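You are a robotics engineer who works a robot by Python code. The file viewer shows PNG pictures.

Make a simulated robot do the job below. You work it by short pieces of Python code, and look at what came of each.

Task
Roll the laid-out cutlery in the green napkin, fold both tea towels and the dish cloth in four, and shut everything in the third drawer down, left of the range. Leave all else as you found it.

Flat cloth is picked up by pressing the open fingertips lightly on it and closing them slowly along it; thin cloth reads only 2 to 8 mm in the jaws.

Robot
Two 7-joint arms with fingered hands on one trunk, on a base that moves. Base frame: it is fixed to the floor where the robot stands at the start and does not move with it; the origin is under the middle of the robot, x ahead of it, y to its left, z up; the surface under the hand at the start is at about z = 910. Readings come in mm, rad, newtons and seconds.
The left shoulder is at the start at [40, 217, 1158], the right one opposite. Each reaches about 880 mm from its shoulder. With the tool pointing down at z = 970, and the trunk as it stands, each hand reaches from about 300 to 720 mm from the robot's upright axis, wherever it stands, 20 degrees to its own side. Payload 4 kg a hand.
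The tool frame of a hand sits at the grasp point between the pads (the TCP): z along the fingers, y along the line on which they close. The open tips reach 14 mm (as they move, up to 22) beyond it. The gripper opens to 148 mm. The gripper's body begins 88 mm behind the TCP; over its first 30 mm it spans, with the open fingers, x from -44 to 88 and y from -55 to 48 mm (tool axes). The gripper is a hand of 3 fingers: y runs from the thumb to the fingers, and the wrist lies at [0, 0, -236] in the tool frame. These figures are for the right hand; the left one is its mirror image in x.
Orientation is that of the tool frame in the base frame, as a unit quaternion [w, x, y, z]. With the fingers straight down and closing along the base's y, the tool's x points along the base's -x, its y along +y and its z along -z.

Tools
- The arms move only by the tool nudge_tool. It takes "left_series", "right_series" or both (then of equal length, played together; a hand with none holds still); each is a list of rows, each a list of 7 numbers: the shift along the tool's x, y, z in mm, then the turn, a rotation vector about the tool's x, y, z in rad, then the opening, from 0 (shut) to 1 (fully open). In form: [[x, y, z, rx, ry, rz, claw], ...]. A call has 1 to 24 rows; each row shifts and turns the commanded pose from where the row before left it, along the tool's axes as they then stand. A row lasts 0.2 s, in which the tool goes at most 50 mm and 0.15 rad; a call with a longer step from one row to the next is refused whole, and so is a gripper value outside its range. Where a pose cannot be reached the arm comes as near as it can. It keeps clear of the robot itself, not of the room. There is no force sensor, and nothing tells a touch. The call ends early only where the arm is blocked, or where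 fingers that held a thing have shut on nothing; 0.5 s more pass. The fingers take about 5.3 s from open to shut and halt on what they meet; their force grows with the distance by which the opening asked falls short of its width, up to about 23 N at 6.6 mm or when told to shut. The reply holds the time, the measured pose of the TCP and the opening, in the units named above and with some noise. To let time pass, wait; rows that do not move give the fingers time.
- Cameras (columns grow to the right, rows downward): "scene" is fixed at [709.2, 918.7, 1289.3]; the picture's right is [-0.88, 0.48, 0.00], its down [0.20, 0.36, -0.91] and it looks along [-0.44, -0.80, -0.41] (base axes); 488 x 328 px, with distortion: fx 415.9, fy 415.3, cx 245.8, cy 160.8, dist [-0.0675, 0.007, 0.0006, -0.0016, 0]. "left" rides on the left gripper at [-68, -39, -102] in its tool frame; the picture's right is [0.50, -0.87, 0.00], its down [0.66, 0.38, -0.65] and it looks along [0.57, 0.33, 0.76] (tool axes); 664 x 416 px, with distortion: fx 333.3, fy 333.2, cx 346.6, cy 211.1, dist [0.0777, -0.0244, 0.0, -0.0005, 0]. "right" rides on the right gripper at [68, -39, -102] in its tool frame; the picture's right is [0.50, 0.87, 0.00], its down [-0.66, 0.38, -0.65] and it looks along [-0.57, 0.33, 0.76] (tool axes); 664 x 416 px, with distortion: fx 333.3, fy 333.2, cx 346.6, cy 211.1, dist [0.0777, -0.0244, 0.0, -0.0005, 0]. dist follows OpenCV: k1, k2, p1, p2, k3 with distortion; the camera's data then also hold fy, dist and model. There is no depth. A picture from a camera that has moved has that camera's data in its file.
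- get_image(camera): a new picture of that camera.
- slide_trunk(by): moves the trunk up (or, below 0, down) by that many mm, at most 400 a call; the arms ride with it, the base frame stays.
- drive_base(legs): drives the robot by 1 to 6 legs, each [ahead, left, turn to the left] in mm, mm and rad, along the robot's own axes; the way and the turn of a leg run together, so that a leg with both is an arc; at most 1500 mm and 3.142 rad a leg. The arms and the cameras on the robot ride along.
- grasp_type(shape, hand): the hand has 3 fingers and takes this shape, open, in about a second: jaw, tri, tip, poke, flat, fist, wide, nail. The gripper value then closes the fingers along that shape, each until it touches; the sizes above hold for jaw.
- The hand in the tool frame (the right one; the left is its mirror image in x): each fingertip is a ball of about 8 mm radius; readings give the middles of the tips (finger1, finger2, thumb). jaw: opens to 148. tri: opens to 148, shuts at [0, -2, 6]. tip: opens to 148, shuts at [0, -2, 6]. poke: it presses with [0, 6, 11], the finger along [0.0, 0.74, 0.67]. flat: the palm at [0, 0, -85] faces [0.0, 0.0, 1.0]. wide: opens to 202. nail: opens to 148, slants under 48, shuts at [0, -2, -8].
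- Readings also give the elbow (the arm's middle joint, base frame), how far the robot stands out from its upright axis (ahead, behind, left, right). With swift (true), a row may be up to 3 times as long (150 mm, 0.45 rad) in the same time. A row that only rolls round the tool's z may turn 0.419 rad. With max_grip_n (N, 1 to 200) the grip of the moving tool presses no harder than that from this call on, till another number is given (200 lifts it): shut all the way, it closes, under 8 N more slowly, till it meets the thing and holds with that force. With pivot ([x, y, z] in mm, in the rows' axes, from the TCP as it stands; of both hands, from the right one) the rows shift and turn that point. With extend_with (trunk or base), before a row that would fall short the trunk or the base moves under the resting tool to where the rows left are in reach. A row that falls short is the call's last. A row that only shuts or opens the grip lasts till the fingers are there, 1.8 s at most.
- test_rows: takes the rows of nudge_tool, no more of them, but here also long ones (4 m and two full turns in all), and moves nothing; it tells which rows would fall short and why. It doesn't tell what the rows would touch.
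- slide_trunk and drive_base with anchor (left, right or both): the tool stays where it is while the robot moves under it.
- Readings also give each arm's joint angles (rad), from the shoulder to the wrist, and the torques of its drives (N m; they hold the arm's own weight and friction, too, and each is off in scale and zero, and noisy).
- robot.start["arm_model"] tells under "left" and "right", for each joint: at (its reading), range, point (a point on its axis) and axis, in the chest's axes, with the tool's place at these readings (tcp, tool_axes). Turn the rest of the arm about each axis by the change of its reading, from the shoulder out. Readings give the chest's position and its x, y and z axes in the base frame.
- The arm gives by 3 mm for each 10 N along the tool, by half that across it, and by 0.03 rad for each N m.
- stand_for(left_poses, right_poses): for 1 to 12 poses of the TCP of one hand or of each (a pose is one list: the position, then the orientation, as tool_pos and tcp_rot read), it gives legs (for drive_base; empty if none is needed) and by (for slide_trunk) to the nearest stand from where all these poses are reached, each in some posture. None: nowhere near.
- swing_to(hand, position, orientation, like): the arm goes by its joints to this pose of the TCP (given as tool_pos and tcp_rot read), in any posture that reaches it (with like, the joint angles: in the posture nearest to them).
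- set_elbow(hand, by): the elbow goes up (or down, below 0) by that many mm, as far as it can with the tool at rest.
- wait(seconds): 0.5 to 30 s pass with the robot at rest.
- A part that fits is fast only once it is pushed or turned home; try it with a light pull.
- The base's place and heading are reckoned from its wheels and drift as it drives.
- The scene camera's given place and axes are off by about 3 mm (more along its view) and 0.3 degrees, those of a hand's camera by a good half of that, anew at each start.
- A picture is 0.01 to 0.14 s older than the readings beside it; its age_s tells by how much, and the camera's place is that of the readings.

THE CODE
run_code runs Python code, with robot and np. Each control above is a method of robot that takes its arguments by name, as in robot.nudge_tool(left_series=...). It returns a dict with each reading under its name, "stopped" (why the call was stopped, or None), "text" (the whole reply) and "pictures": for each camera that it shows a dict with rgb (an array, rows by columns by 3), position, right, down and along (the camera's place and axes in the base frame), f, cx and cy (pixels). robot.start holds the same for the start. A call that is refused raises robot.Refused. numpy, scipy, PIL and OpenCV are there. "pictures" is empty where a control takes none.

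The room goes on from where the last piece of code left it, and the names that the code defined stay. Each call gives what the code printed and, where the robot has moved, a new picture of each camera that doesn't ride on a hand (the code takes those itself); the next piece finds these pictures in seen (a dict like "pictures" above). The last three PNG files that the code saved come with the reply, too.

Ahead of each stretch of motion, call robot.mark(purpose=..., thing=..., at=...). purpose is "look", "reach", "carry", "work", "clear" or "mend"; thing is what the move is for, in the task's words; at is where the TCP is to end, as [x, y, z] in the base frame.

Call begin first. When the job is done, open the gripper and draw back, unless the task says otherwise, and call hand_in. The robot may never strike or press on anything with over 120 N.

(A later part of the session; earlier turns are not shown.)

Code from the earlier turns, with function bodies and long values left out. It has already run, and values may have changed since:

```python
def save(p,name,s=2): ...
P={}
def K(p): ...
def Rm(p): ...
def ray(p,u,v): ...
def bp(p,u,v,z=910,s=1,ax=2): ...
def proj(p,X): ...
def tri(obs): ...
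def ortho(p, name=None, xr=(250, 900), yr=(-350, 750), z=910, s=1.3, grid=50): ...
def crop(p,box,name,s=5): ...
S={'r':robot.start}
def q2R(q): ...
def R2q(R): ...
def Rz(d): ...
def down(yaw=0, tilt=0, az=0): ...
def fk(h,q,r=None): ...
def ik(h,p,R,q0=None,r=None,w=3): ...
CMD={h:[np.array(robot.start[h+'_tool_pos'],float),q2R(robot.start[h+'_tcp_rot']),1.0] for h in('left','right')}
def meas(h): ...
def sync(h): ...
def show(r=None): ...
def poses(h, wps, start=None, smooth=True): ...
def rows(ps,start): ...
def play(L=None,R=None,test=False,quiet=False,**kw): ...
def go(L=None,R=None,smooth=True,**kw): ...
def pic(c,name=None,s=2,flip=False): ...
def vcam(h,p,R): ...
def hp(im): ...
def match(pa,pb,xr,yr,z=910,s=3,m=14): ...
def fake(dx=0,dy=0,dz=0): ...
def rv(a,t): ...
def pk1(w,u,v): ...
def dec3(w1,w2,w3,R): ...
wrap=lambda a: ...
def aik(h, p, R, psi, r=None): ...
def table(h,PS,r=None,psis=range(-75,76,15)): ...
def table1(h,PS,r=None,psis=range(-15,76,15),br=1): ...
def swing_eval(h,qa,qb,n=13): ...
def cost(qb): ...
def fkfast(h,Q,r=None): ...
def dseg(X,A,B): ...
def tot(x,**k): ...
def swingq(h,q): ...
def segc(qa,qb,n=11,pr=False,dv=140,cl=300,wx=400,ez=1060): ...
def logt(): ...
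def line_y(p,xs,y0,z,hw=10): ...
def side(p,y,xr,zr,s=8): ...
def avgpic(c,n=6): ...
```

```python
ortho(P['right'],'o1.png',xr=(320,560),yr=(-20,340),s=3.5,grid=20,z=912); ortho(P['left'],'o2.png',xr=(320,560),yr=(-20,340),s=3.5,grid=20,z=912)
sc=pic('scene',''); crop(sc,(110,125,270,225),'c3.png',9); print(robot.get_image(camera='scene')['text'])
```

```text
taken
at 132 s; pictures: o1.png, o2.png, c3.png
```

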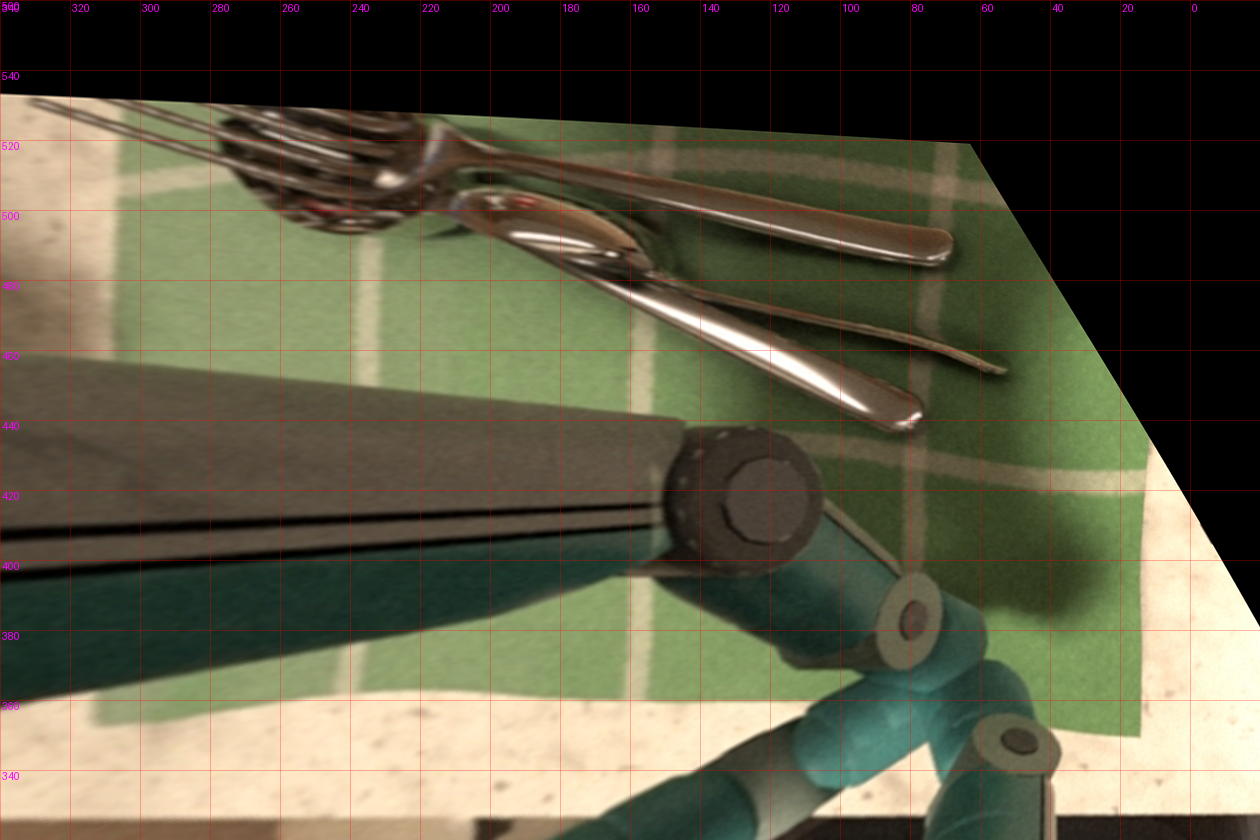

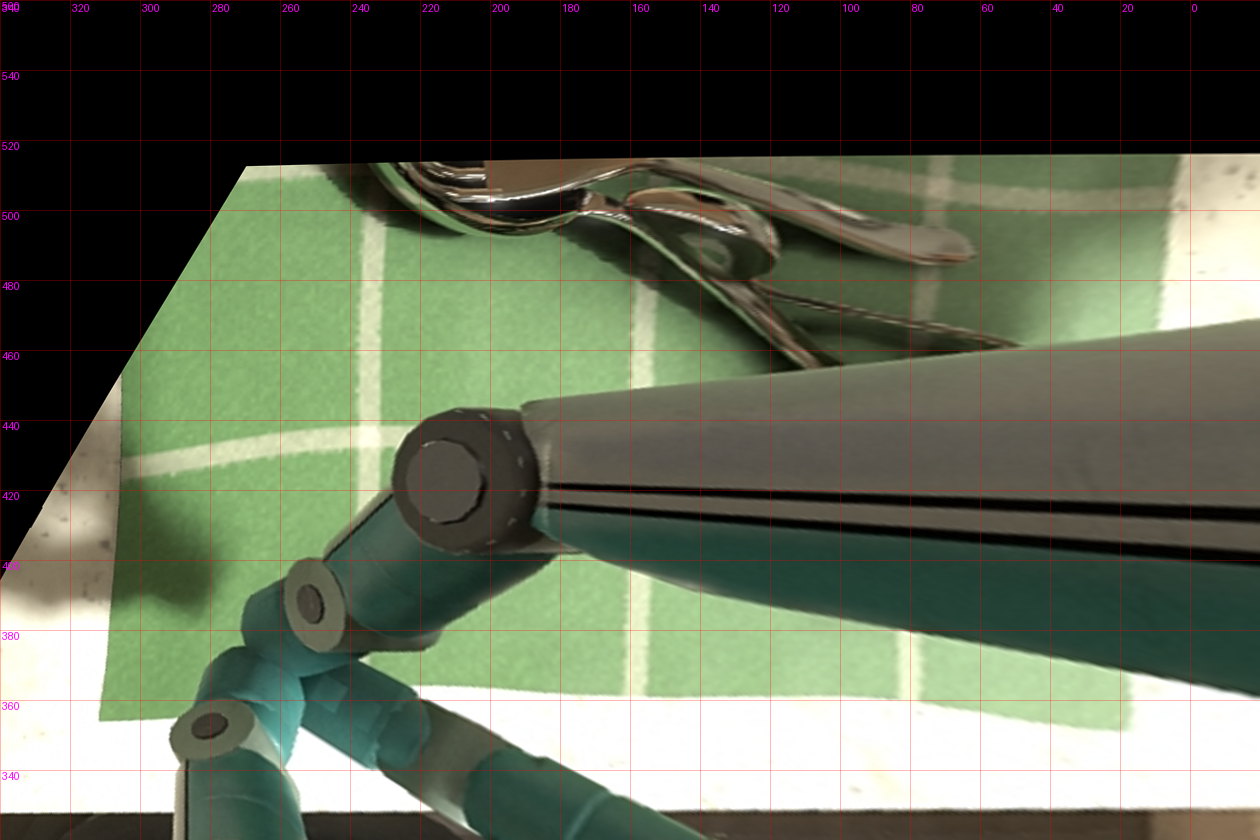

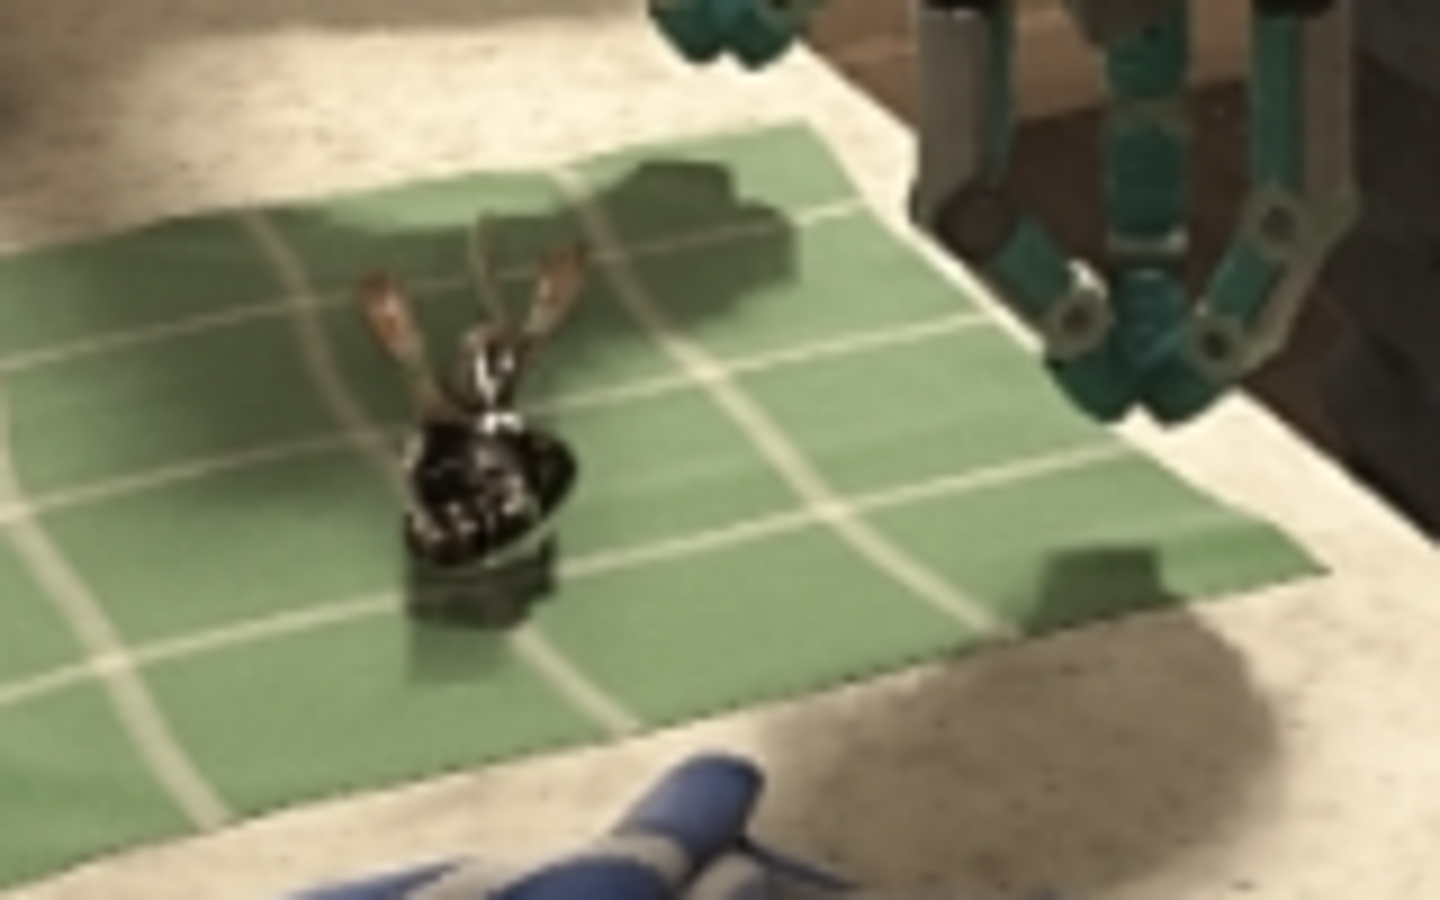

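```python
robot.mark(purpose='mend',thing='green napkin',at=[374,46,923])
go(R=[([374,46,935],None,.33,8),([374,46,923],None,.33,2)],L=[([377,280,935],None,.33,8),([377,280,922.6],None,.33,2)]); logt()
go(R=[([379,46,923],None,.16,5)],L=[([382,280,922.6],None,.16,5)],max_grip_n=15); logt()
p=pic('right'); pic('left'); sc=pic('scene',''); crop(sc,(110,125,270,225),'c3.png',9)
```

```text
L [377.  278.9 925.2] err [ 0.  -1.1  2.6] [ 0.2 -0.1  0. ] w 49.9 q [ 2.04  0.48 -2.15  2.22 -1.77  1.24  1.24] elb [346.0, 522.0, 1296.0]
R [373.7  46.6 925.6] err [-0.3  0.6  2.6] [0.4 0.1 0.2] w 49.2 q [ 1.77  0.57 -1.8   2.23 -2.    1.63  1.15] elb [358.0, -229.0, 1217.0]
t 134.1 stopped None base [-1.5, 161.1, -0.003] chest [3.3, 159.5, 1157.5]
tips L [[-28.7, 14.9, 4.8], [28.9, 15.6, 4.9], [0.4, -32.9, 5.4]] R [[26.3, 16.2, 5.4], [-26.6, 16.0, 6.2], [0.1, -31.8, 5.7]]
L [381.6 278.9 923.3] err [-0.4 -1.1  0.7] [ 0.2 -0.   0. ] w 17.0 q [ 2.04  0.48 -2.15  2.21 -1.77  1.24  1.23] elb [347.0, 522.0, 1294.0]
R [378.7  46.7 925.2] err [-0.3  0.7  2.2] [ 0.4  0.1 -0.4] w 23.8 q [ 1.77  0.57 -1.8   2.21 -2.    1.63  1.14] elb [358.0, -229.0, 1217.0]
t 135.7 stopped None base [-1.5, 161.1, -0.003] chest [3.6, 159.6, 1157.5]
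tips L [[-8.5, 5.6, 3.0], [9.3, 4.9, 3.6], [-0.2, -12.0, 2.6]] R [[16.1, 8.9, 5.6], [-16.8, 8.3, 5.6], [0.3, -18.0, 5.0]]
at 136 s; pictures: scene, right.png, left.png, c3.png
```

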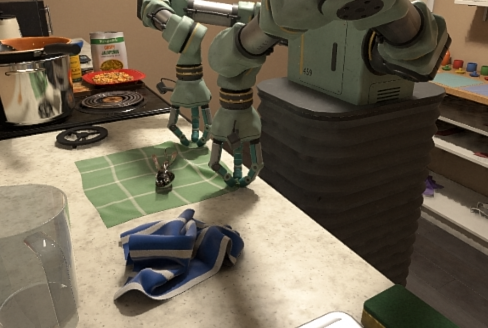

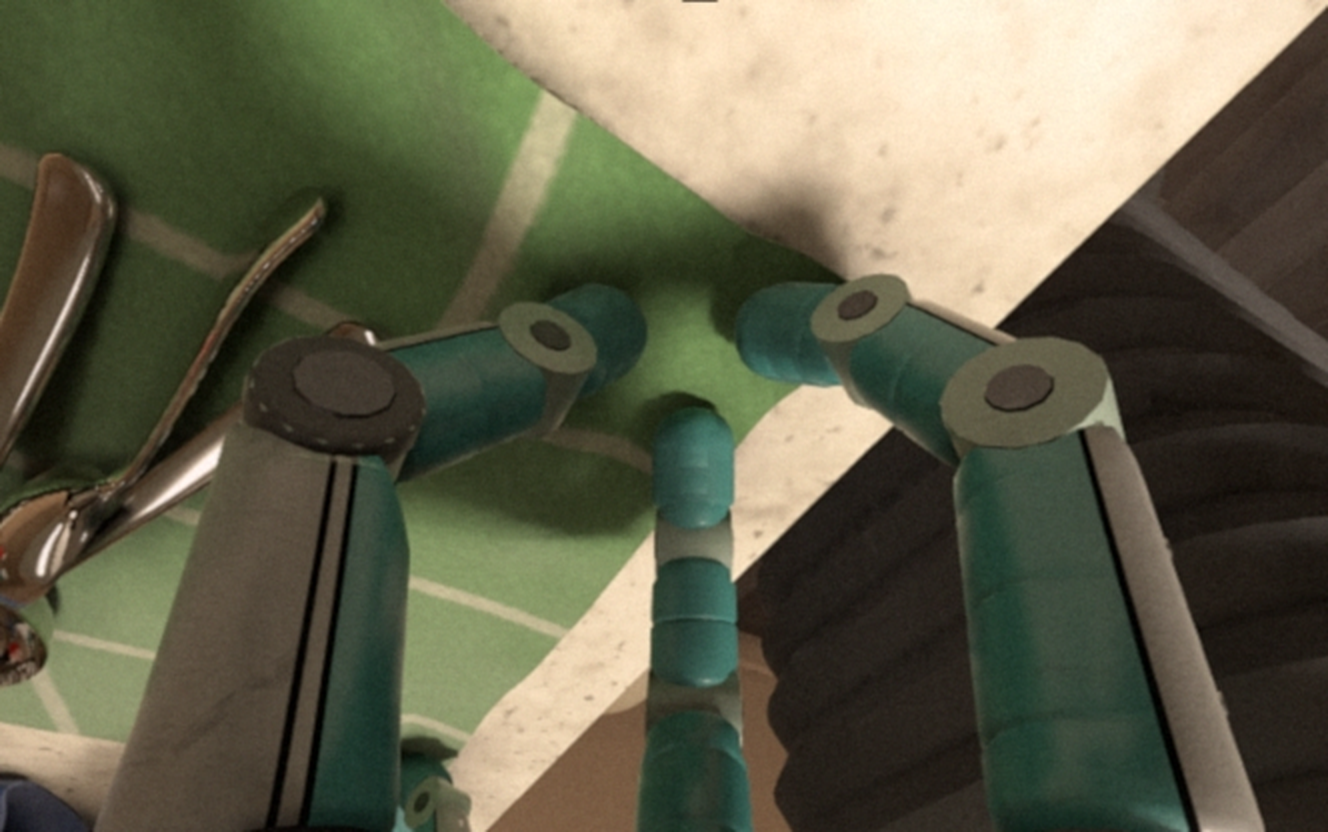

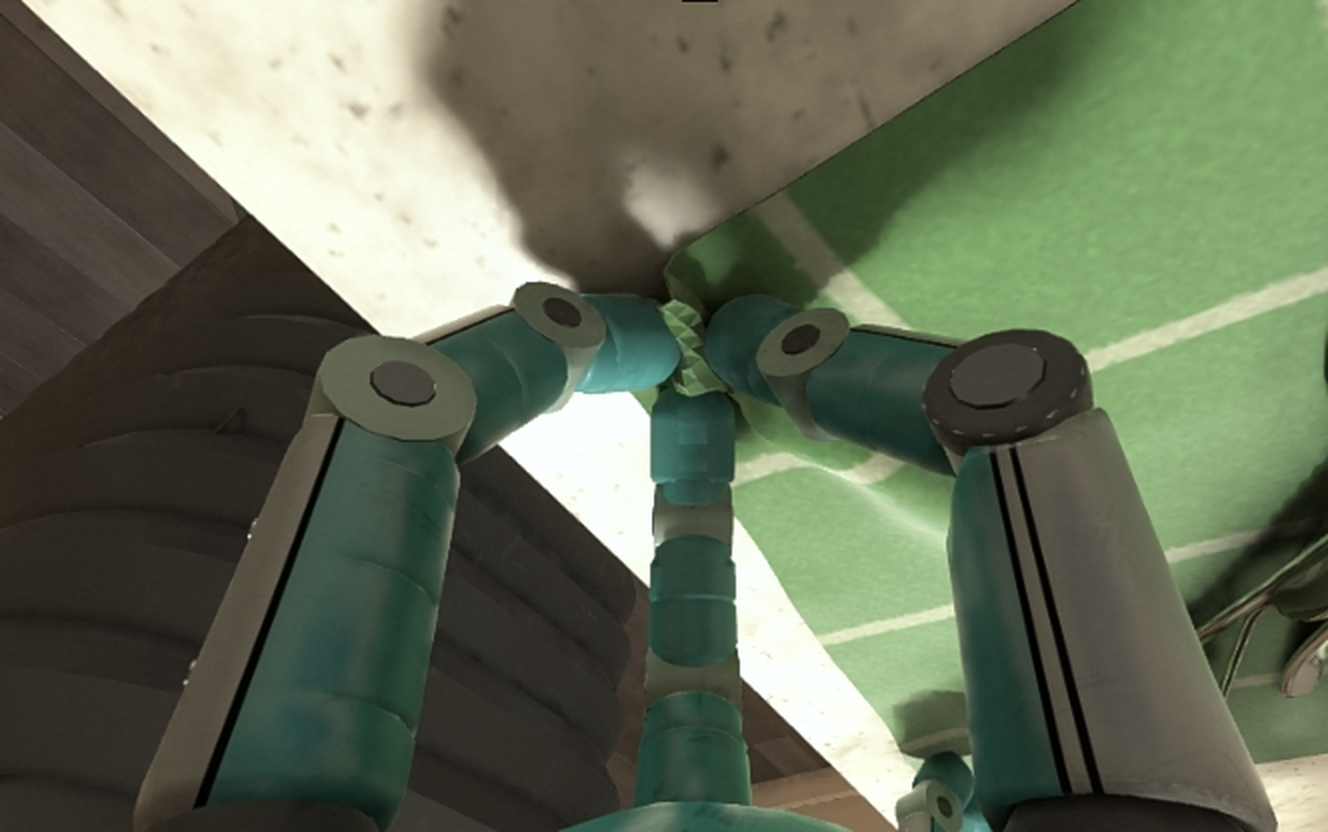

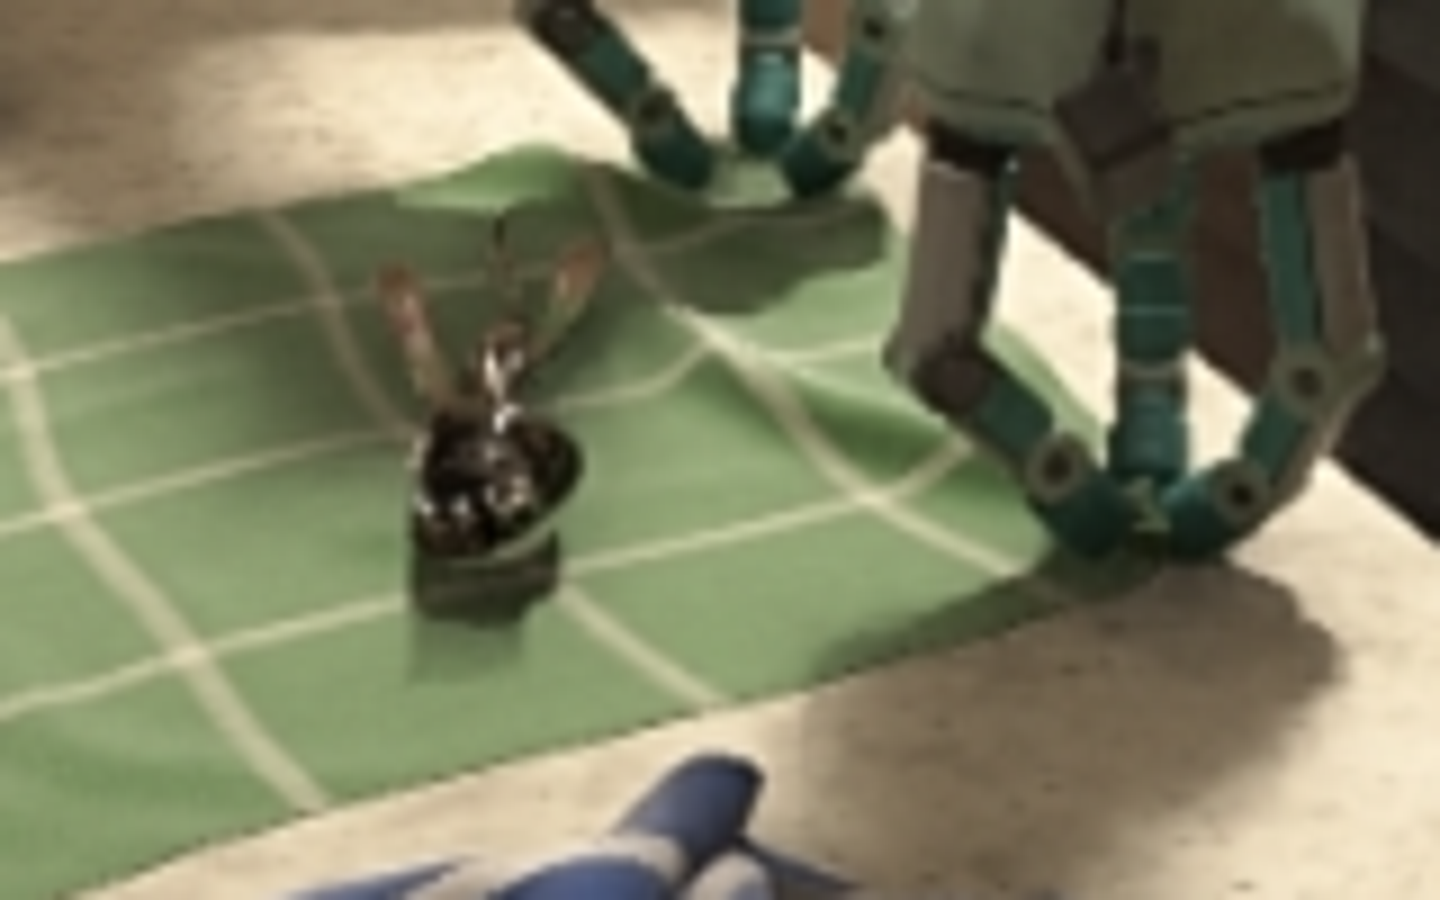

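```python
go(R=[([382,46,922.6],None,.03,4),(None,None,0,1)],L=[([384,280,922.6],None,.03,4),(None,None,0,1)],max_grip_n=15); logt()
p=pic('right'); pic('left'); sc=pic('scene',''); crop(sc,(110,125,270,225),'c3.png',9)
```

```text
L [383.9 279.2 923.5] err [-0.1 -0.8  0.9] [ 0.2 -0.   0. ] w 11.3 q [ 2.04  0.48 -2.15  2.2  -1.76  1.24  1.22] elb [346.0, 523.0, 1294.0]
R [382.   46.6 923.3] err [0.  0.6 0.7] [ 0.3  0.2 -0.4] w 8.4 q [ 1.77  0.56 -1.81  2.2  -2.    1.63  1.13] elb [358.0, -228.0, 1216.0]
t 138.4 stopped None base [-1.5, 161.1, -0.003] chest [4.2, 159.4, 1157.4]
tips L [[-6.8, 3.7, 3.4], [7.9, 4.8, 3.1], [0.0, -8.8, 4.3]] R [[6.1, 2.9, 3.4], [-4.6, 2.3, 2.2], [0.4, -7.0, 2.8]]
at 141 s; pictures: scene, right.png, left.png, c3.png
```

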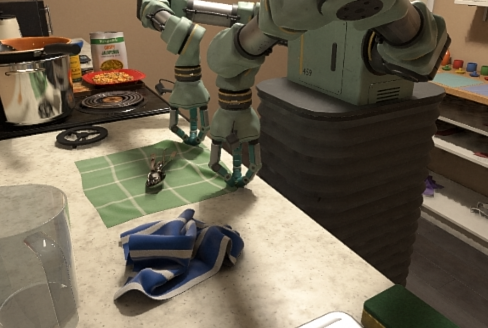

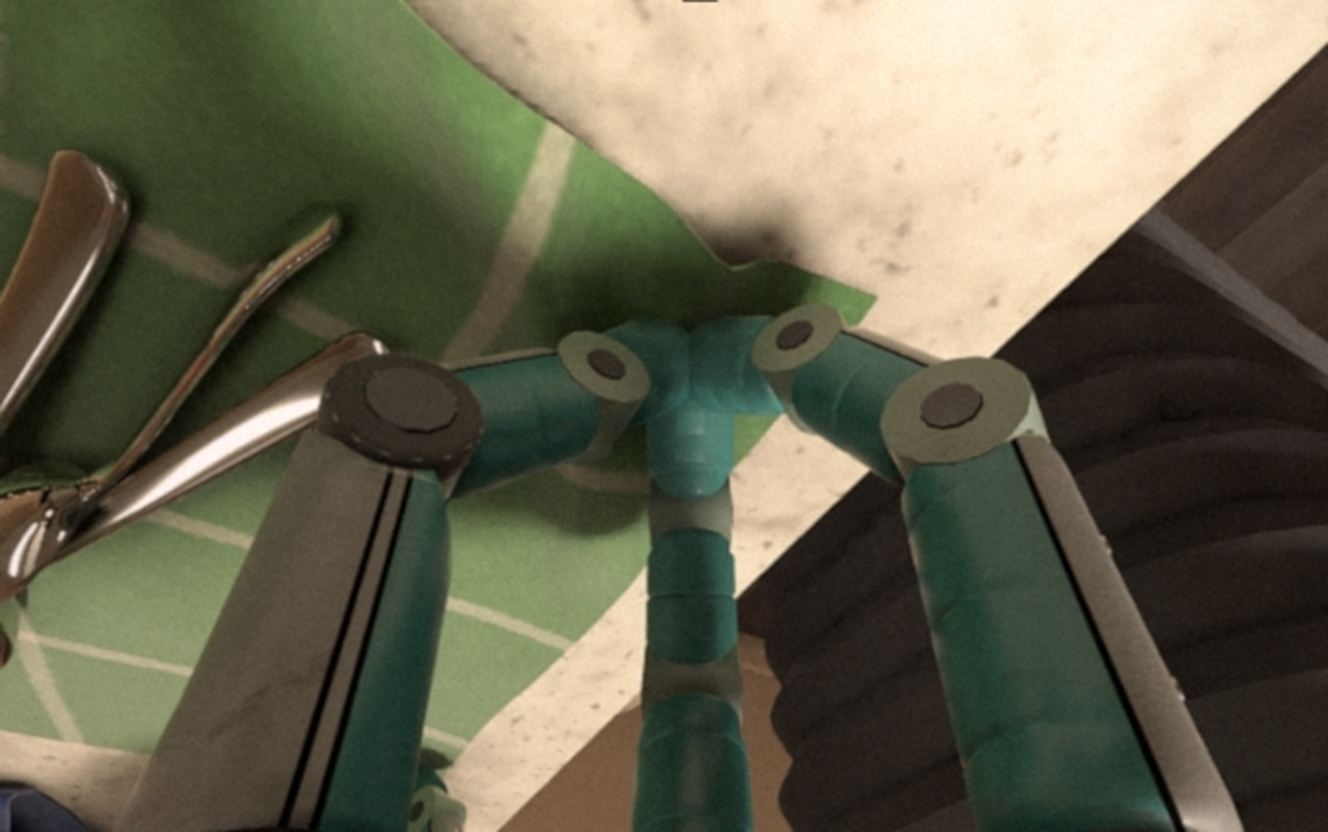

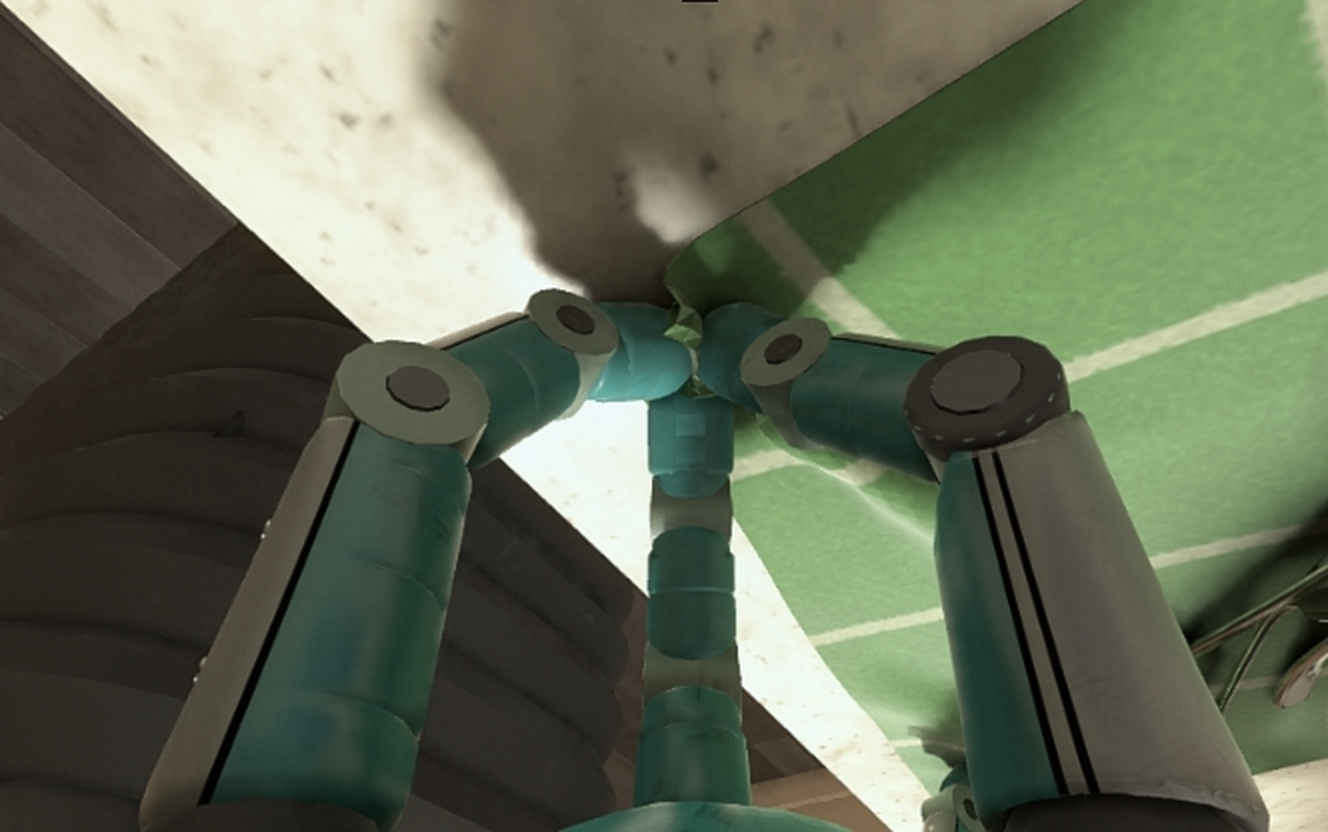

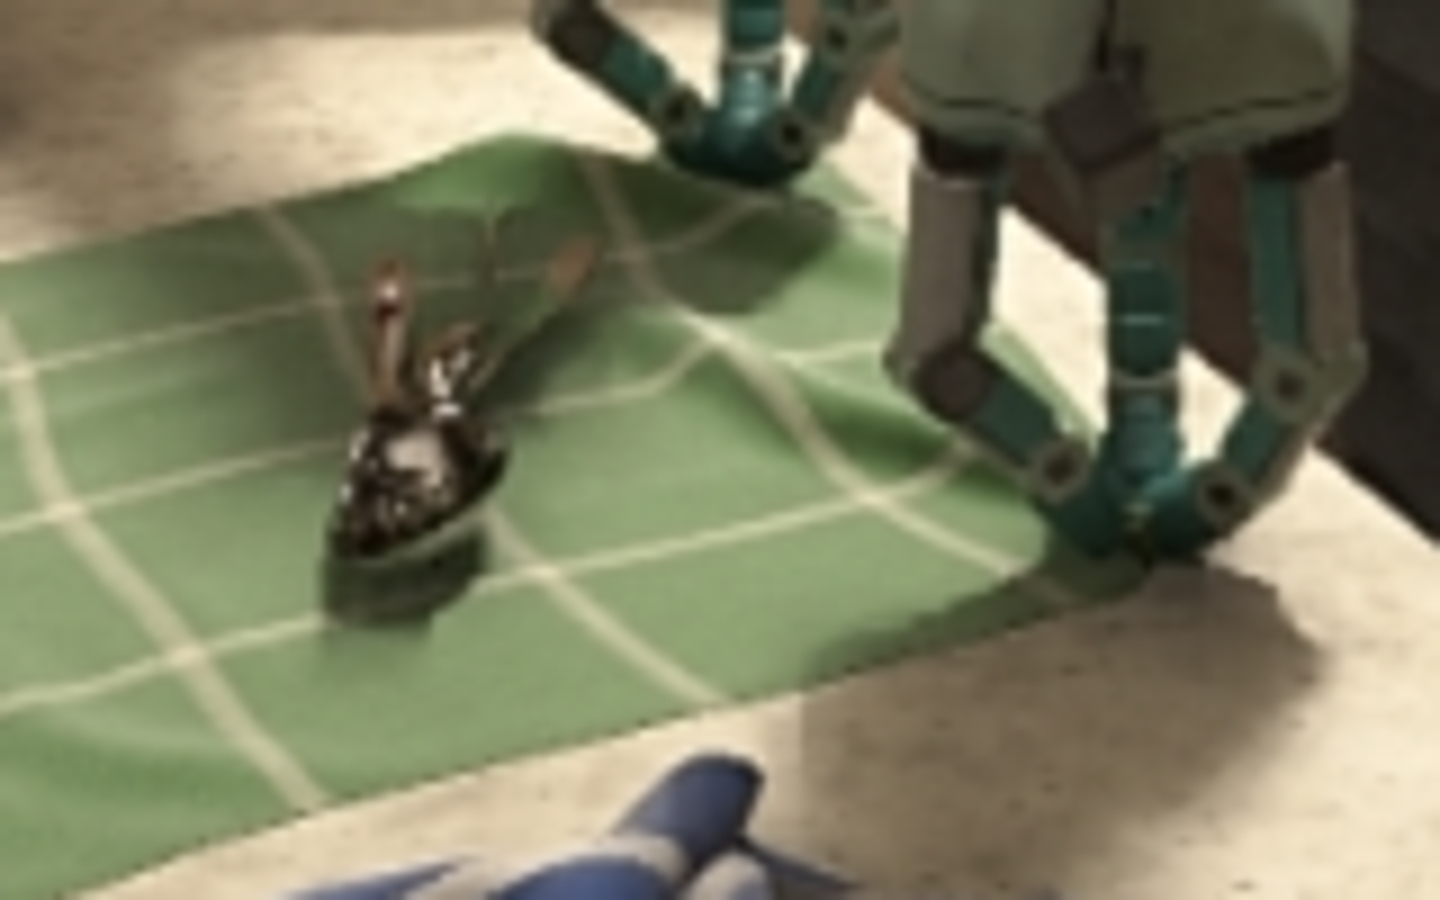

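```python
robot.mark(purpose='work',thing='green napkin',at=[540,46,930])
go(R=[([388,45,945],None,0,2),([402,44,970],None,0,2)],L=[([390,281,945],None,0,2),([404,284,970],None,0,2)]); logt()
p=pic('right'); pic('left'); sc=pic('scene',''); crop(sc,(70,100,270,235),'c3.png',7)
```

```text
STOP time: 142.1
left_tool_pos: [404.2, 283.4, 969.6]
left_tcp_rot: [0.0, 0.707, -0.707, -0.001]
left_grip_width: 10.8
left_shape: jaw
left_fingertips: [[-7.6, 4.1, 3.3], [8.1, 4.9, 3.8], [0.0, -8.8, 4.3]]
left_joint angles: [2.122, 0.504, -2.112, 2.117, -1.637, 1.332, 1.037]
left_joint torques: [18.24, -0.94, 7.43, -2.01, -0.01, 0.15, 0.09]
left_elbow: [330.0, 530.0, 1318.0]
right_tool_pos: [401.9, 44.1, 970.1]
right_tcp_rot: [0.001, -0.705, 0.71, 0.003]
right_grip_width: 0.0
right_shape: jaw
right_fingertips: [[7.2, 3.8, 6.2], [-6.2, 4.2, 6.9], [0.1, -7.7, 6.0]]
right_joint angles: [1.88, 0.571, -1.785, 2.117, -1.874, 1.67, 1.004]
right_joint torques: [14.78, -0.62, 6.14, -1.09, -0.09, 0.09, -0.02]
right_elbow: [349.0, -229.0, 1250.0]
left joints allow a turn about the tool's z of: [4.014, -1.92]
right joints allow a turn about the tool's z of: [2.094, -4.014]
trunk travel left (down, up): [-328.0, 178.0]
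robot x, y, heading: [-1.5, 161.1, -0.003]
stands out: [460.0, 280.0, 440.0, 460.0]
chest position: [4.4, 159.7, 1156.4]
chest axes: [[1.0, 0.0005, -0.0044], [-0.0005, 1.0, -0.0001], [0.0044, 0.0001, 1.0]]
stopped in row 4 (right hand): the held thing left the tool; the commanded pose is now the measured one
L [404.2 283.4 969.6] err [ 0.2 -0.6 -0.4] [0.1 0.1 0. ] w 10.8 q [ 2.12  0.5  -2.11  2.12 -1.64  1.33  1.04] elb [330.0, 530.0, 1318.0]
R [401.9  44.1 970.1] err [-0.1  0.1  0.1] [ 0.3  0.2 -0.4] w 0.0 q [ 1.88  0.57 -1.78  2.12 -1.87  1.67  1.  ] elb [349.0, -229.0, 1250.0]
t 142.1 stopped stopped in row 4 (right hand): the held thing left the tool; the commanded pose is now the measured one base [-1.5, 161.1, -0.003] chest [4.4, 159.7, 1156.4]
tips L [[-7.6, 4.1, 3.3], [8.1, 4.9, 3.8], [0.0, -8.8, 4.3]] R [[7.2, 3.8, 6.2], [-6.2, 4.2, 6.9], [0.1, -7.7, 6.0]]
at 144 s; pictures: scene, right.png, left.png, c3.png
```

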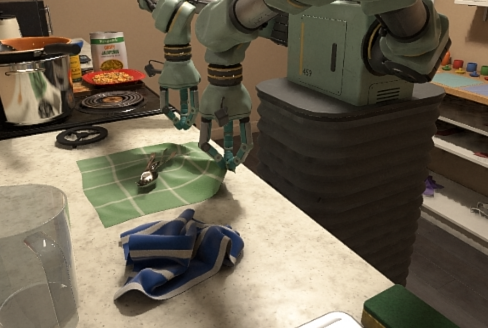

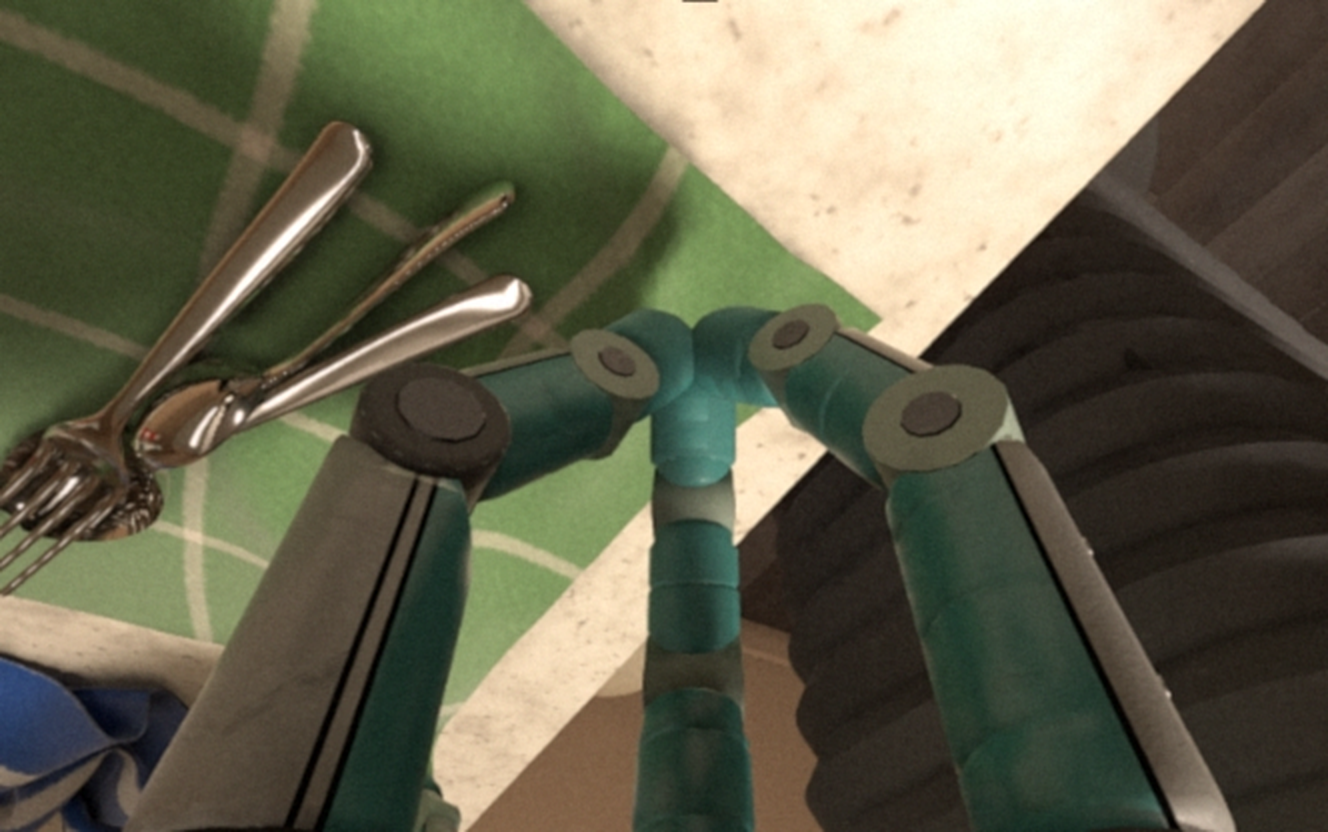

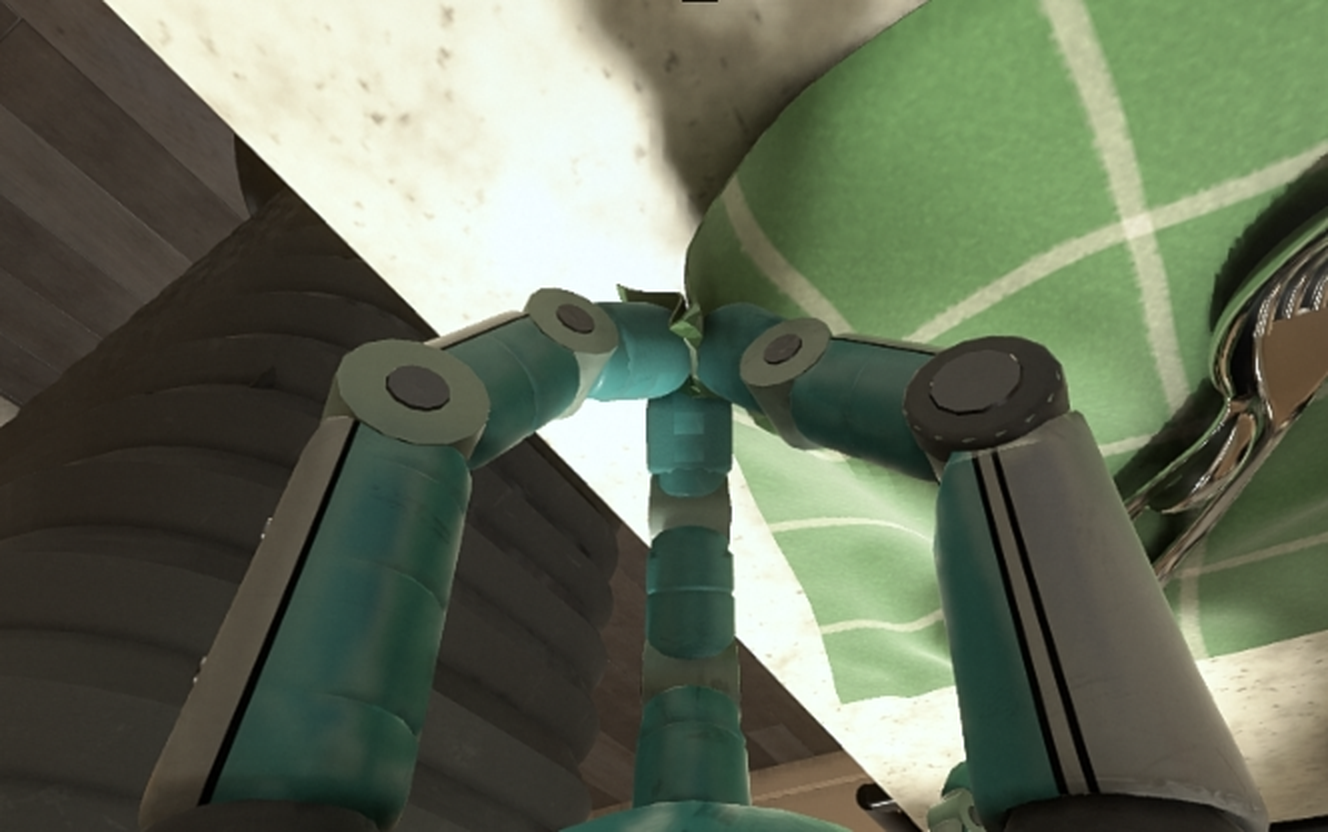

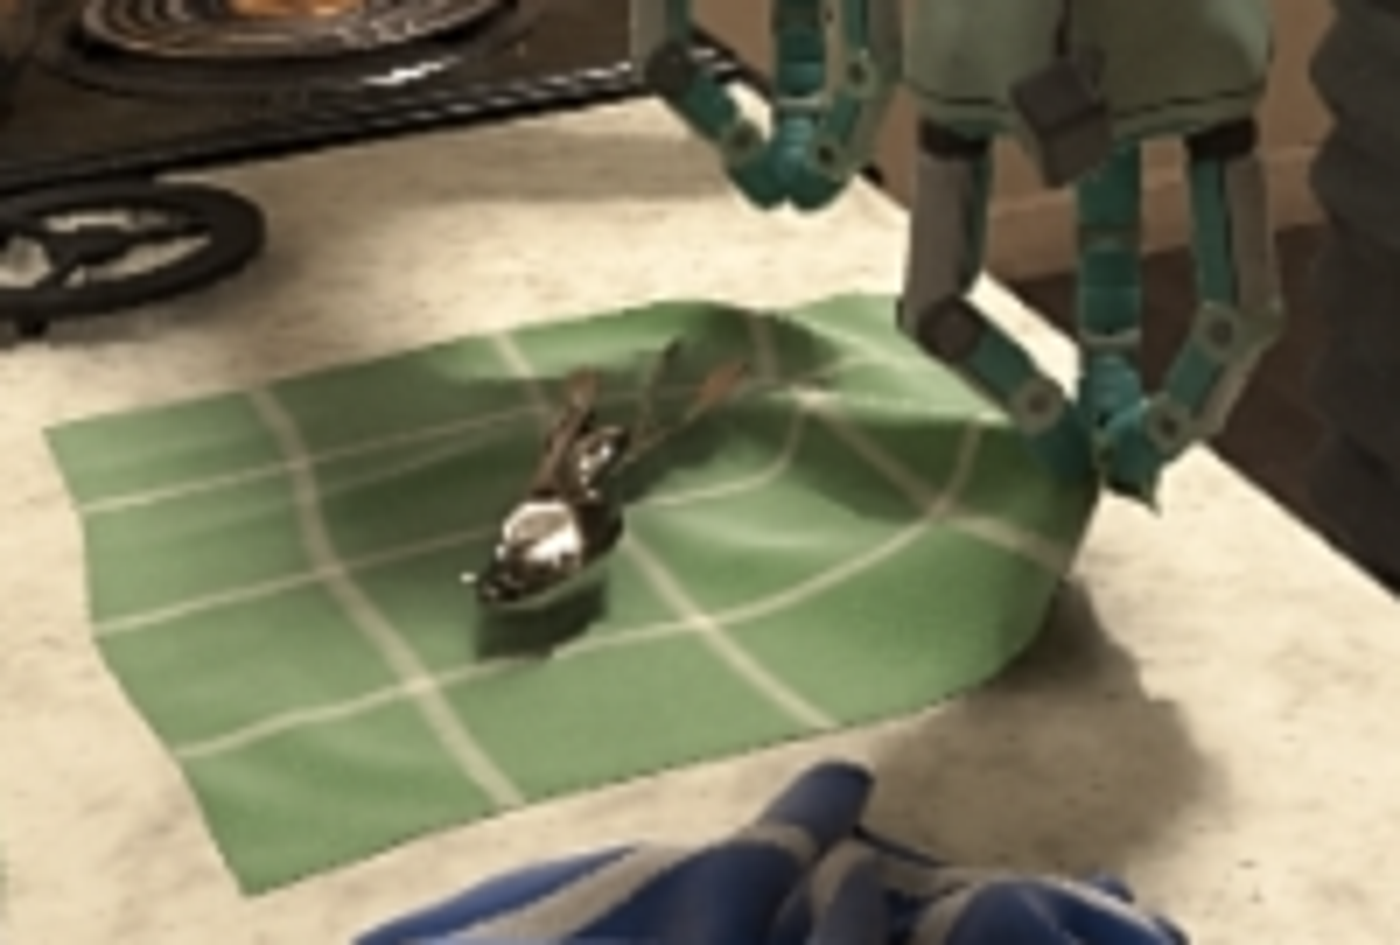

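```python
sync('right'); CMD['right'][1]=down(90)
pr=pic('right',''); pl=pic('left',''); sc=pic('scene','')
ortho(pr,'o1.png',xr=(340,600),yr=(-20,320),s=3.5,grid=20,z=920); ortho(pl,'o2.png',xr=(340,600),yr=(-20,320),s=3.5,grid=20,z=920); ortho(sc,'o3.png',xr=(320,680),yr=(-20,340),s=3,grid=20,z=914)
```

```text
at 149 s; pictures: o1.png, o2.png, o3.png
```

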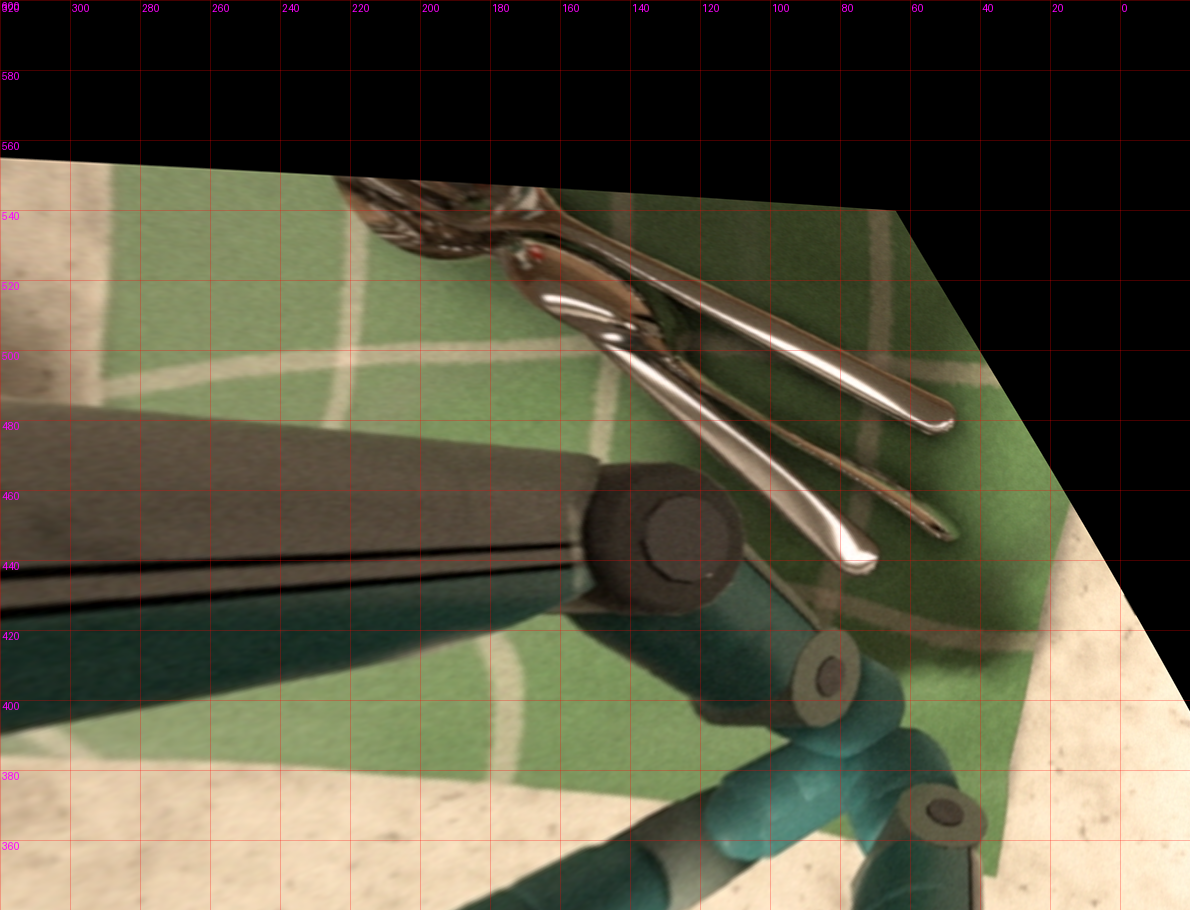

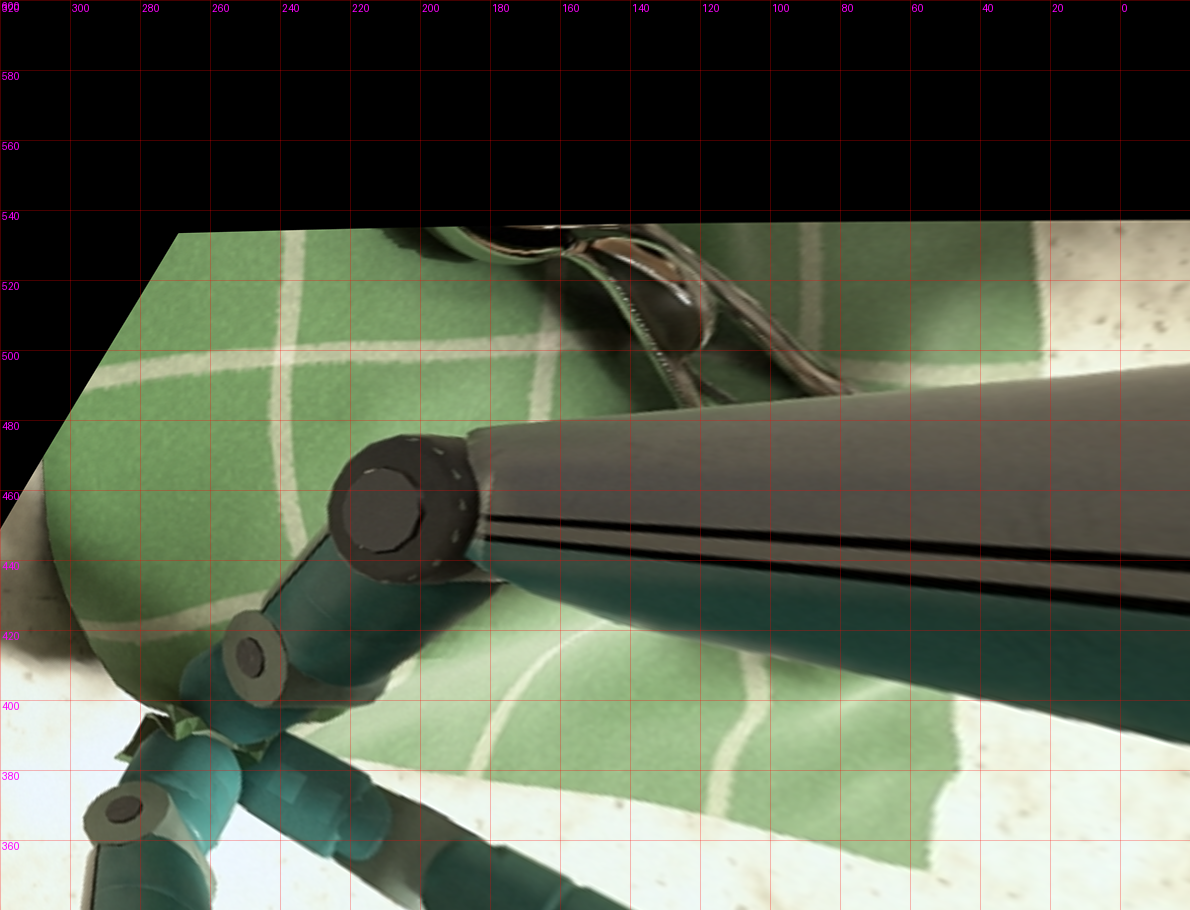

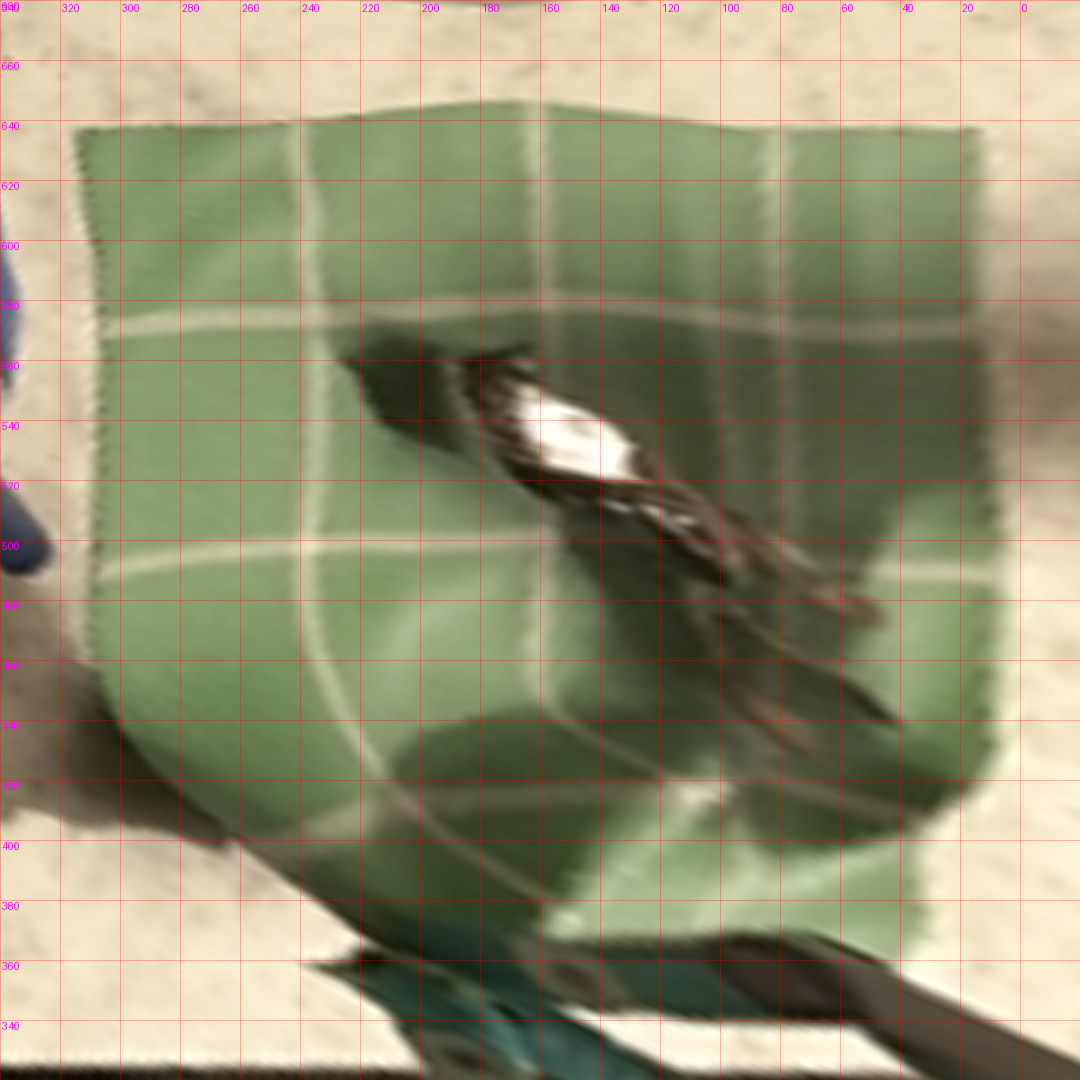

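```python
robot.mark(purpose='mend',thing='laid-out cutlery',at=[520,138,930])
go(R=[([470,95,985],down(65),.3,7),([520,136,972],down(47),.52,6)],L=[([380,289,945],None,0,5),([364,291,928],None,0,5)],quiet=True)
pr=pic('right'); sc=pic('scene',''); print(S['r']['time'])
ortho(pr,'o1.png',xr=(400,640),yr=(0,280),s=3.5,grid=20,z=923);  crop(sc,(70,100,270,235),'c3.png',7)
```

```text
152.4
at 154 s; pictures: scene, right.png, o1.png, c3.png
```

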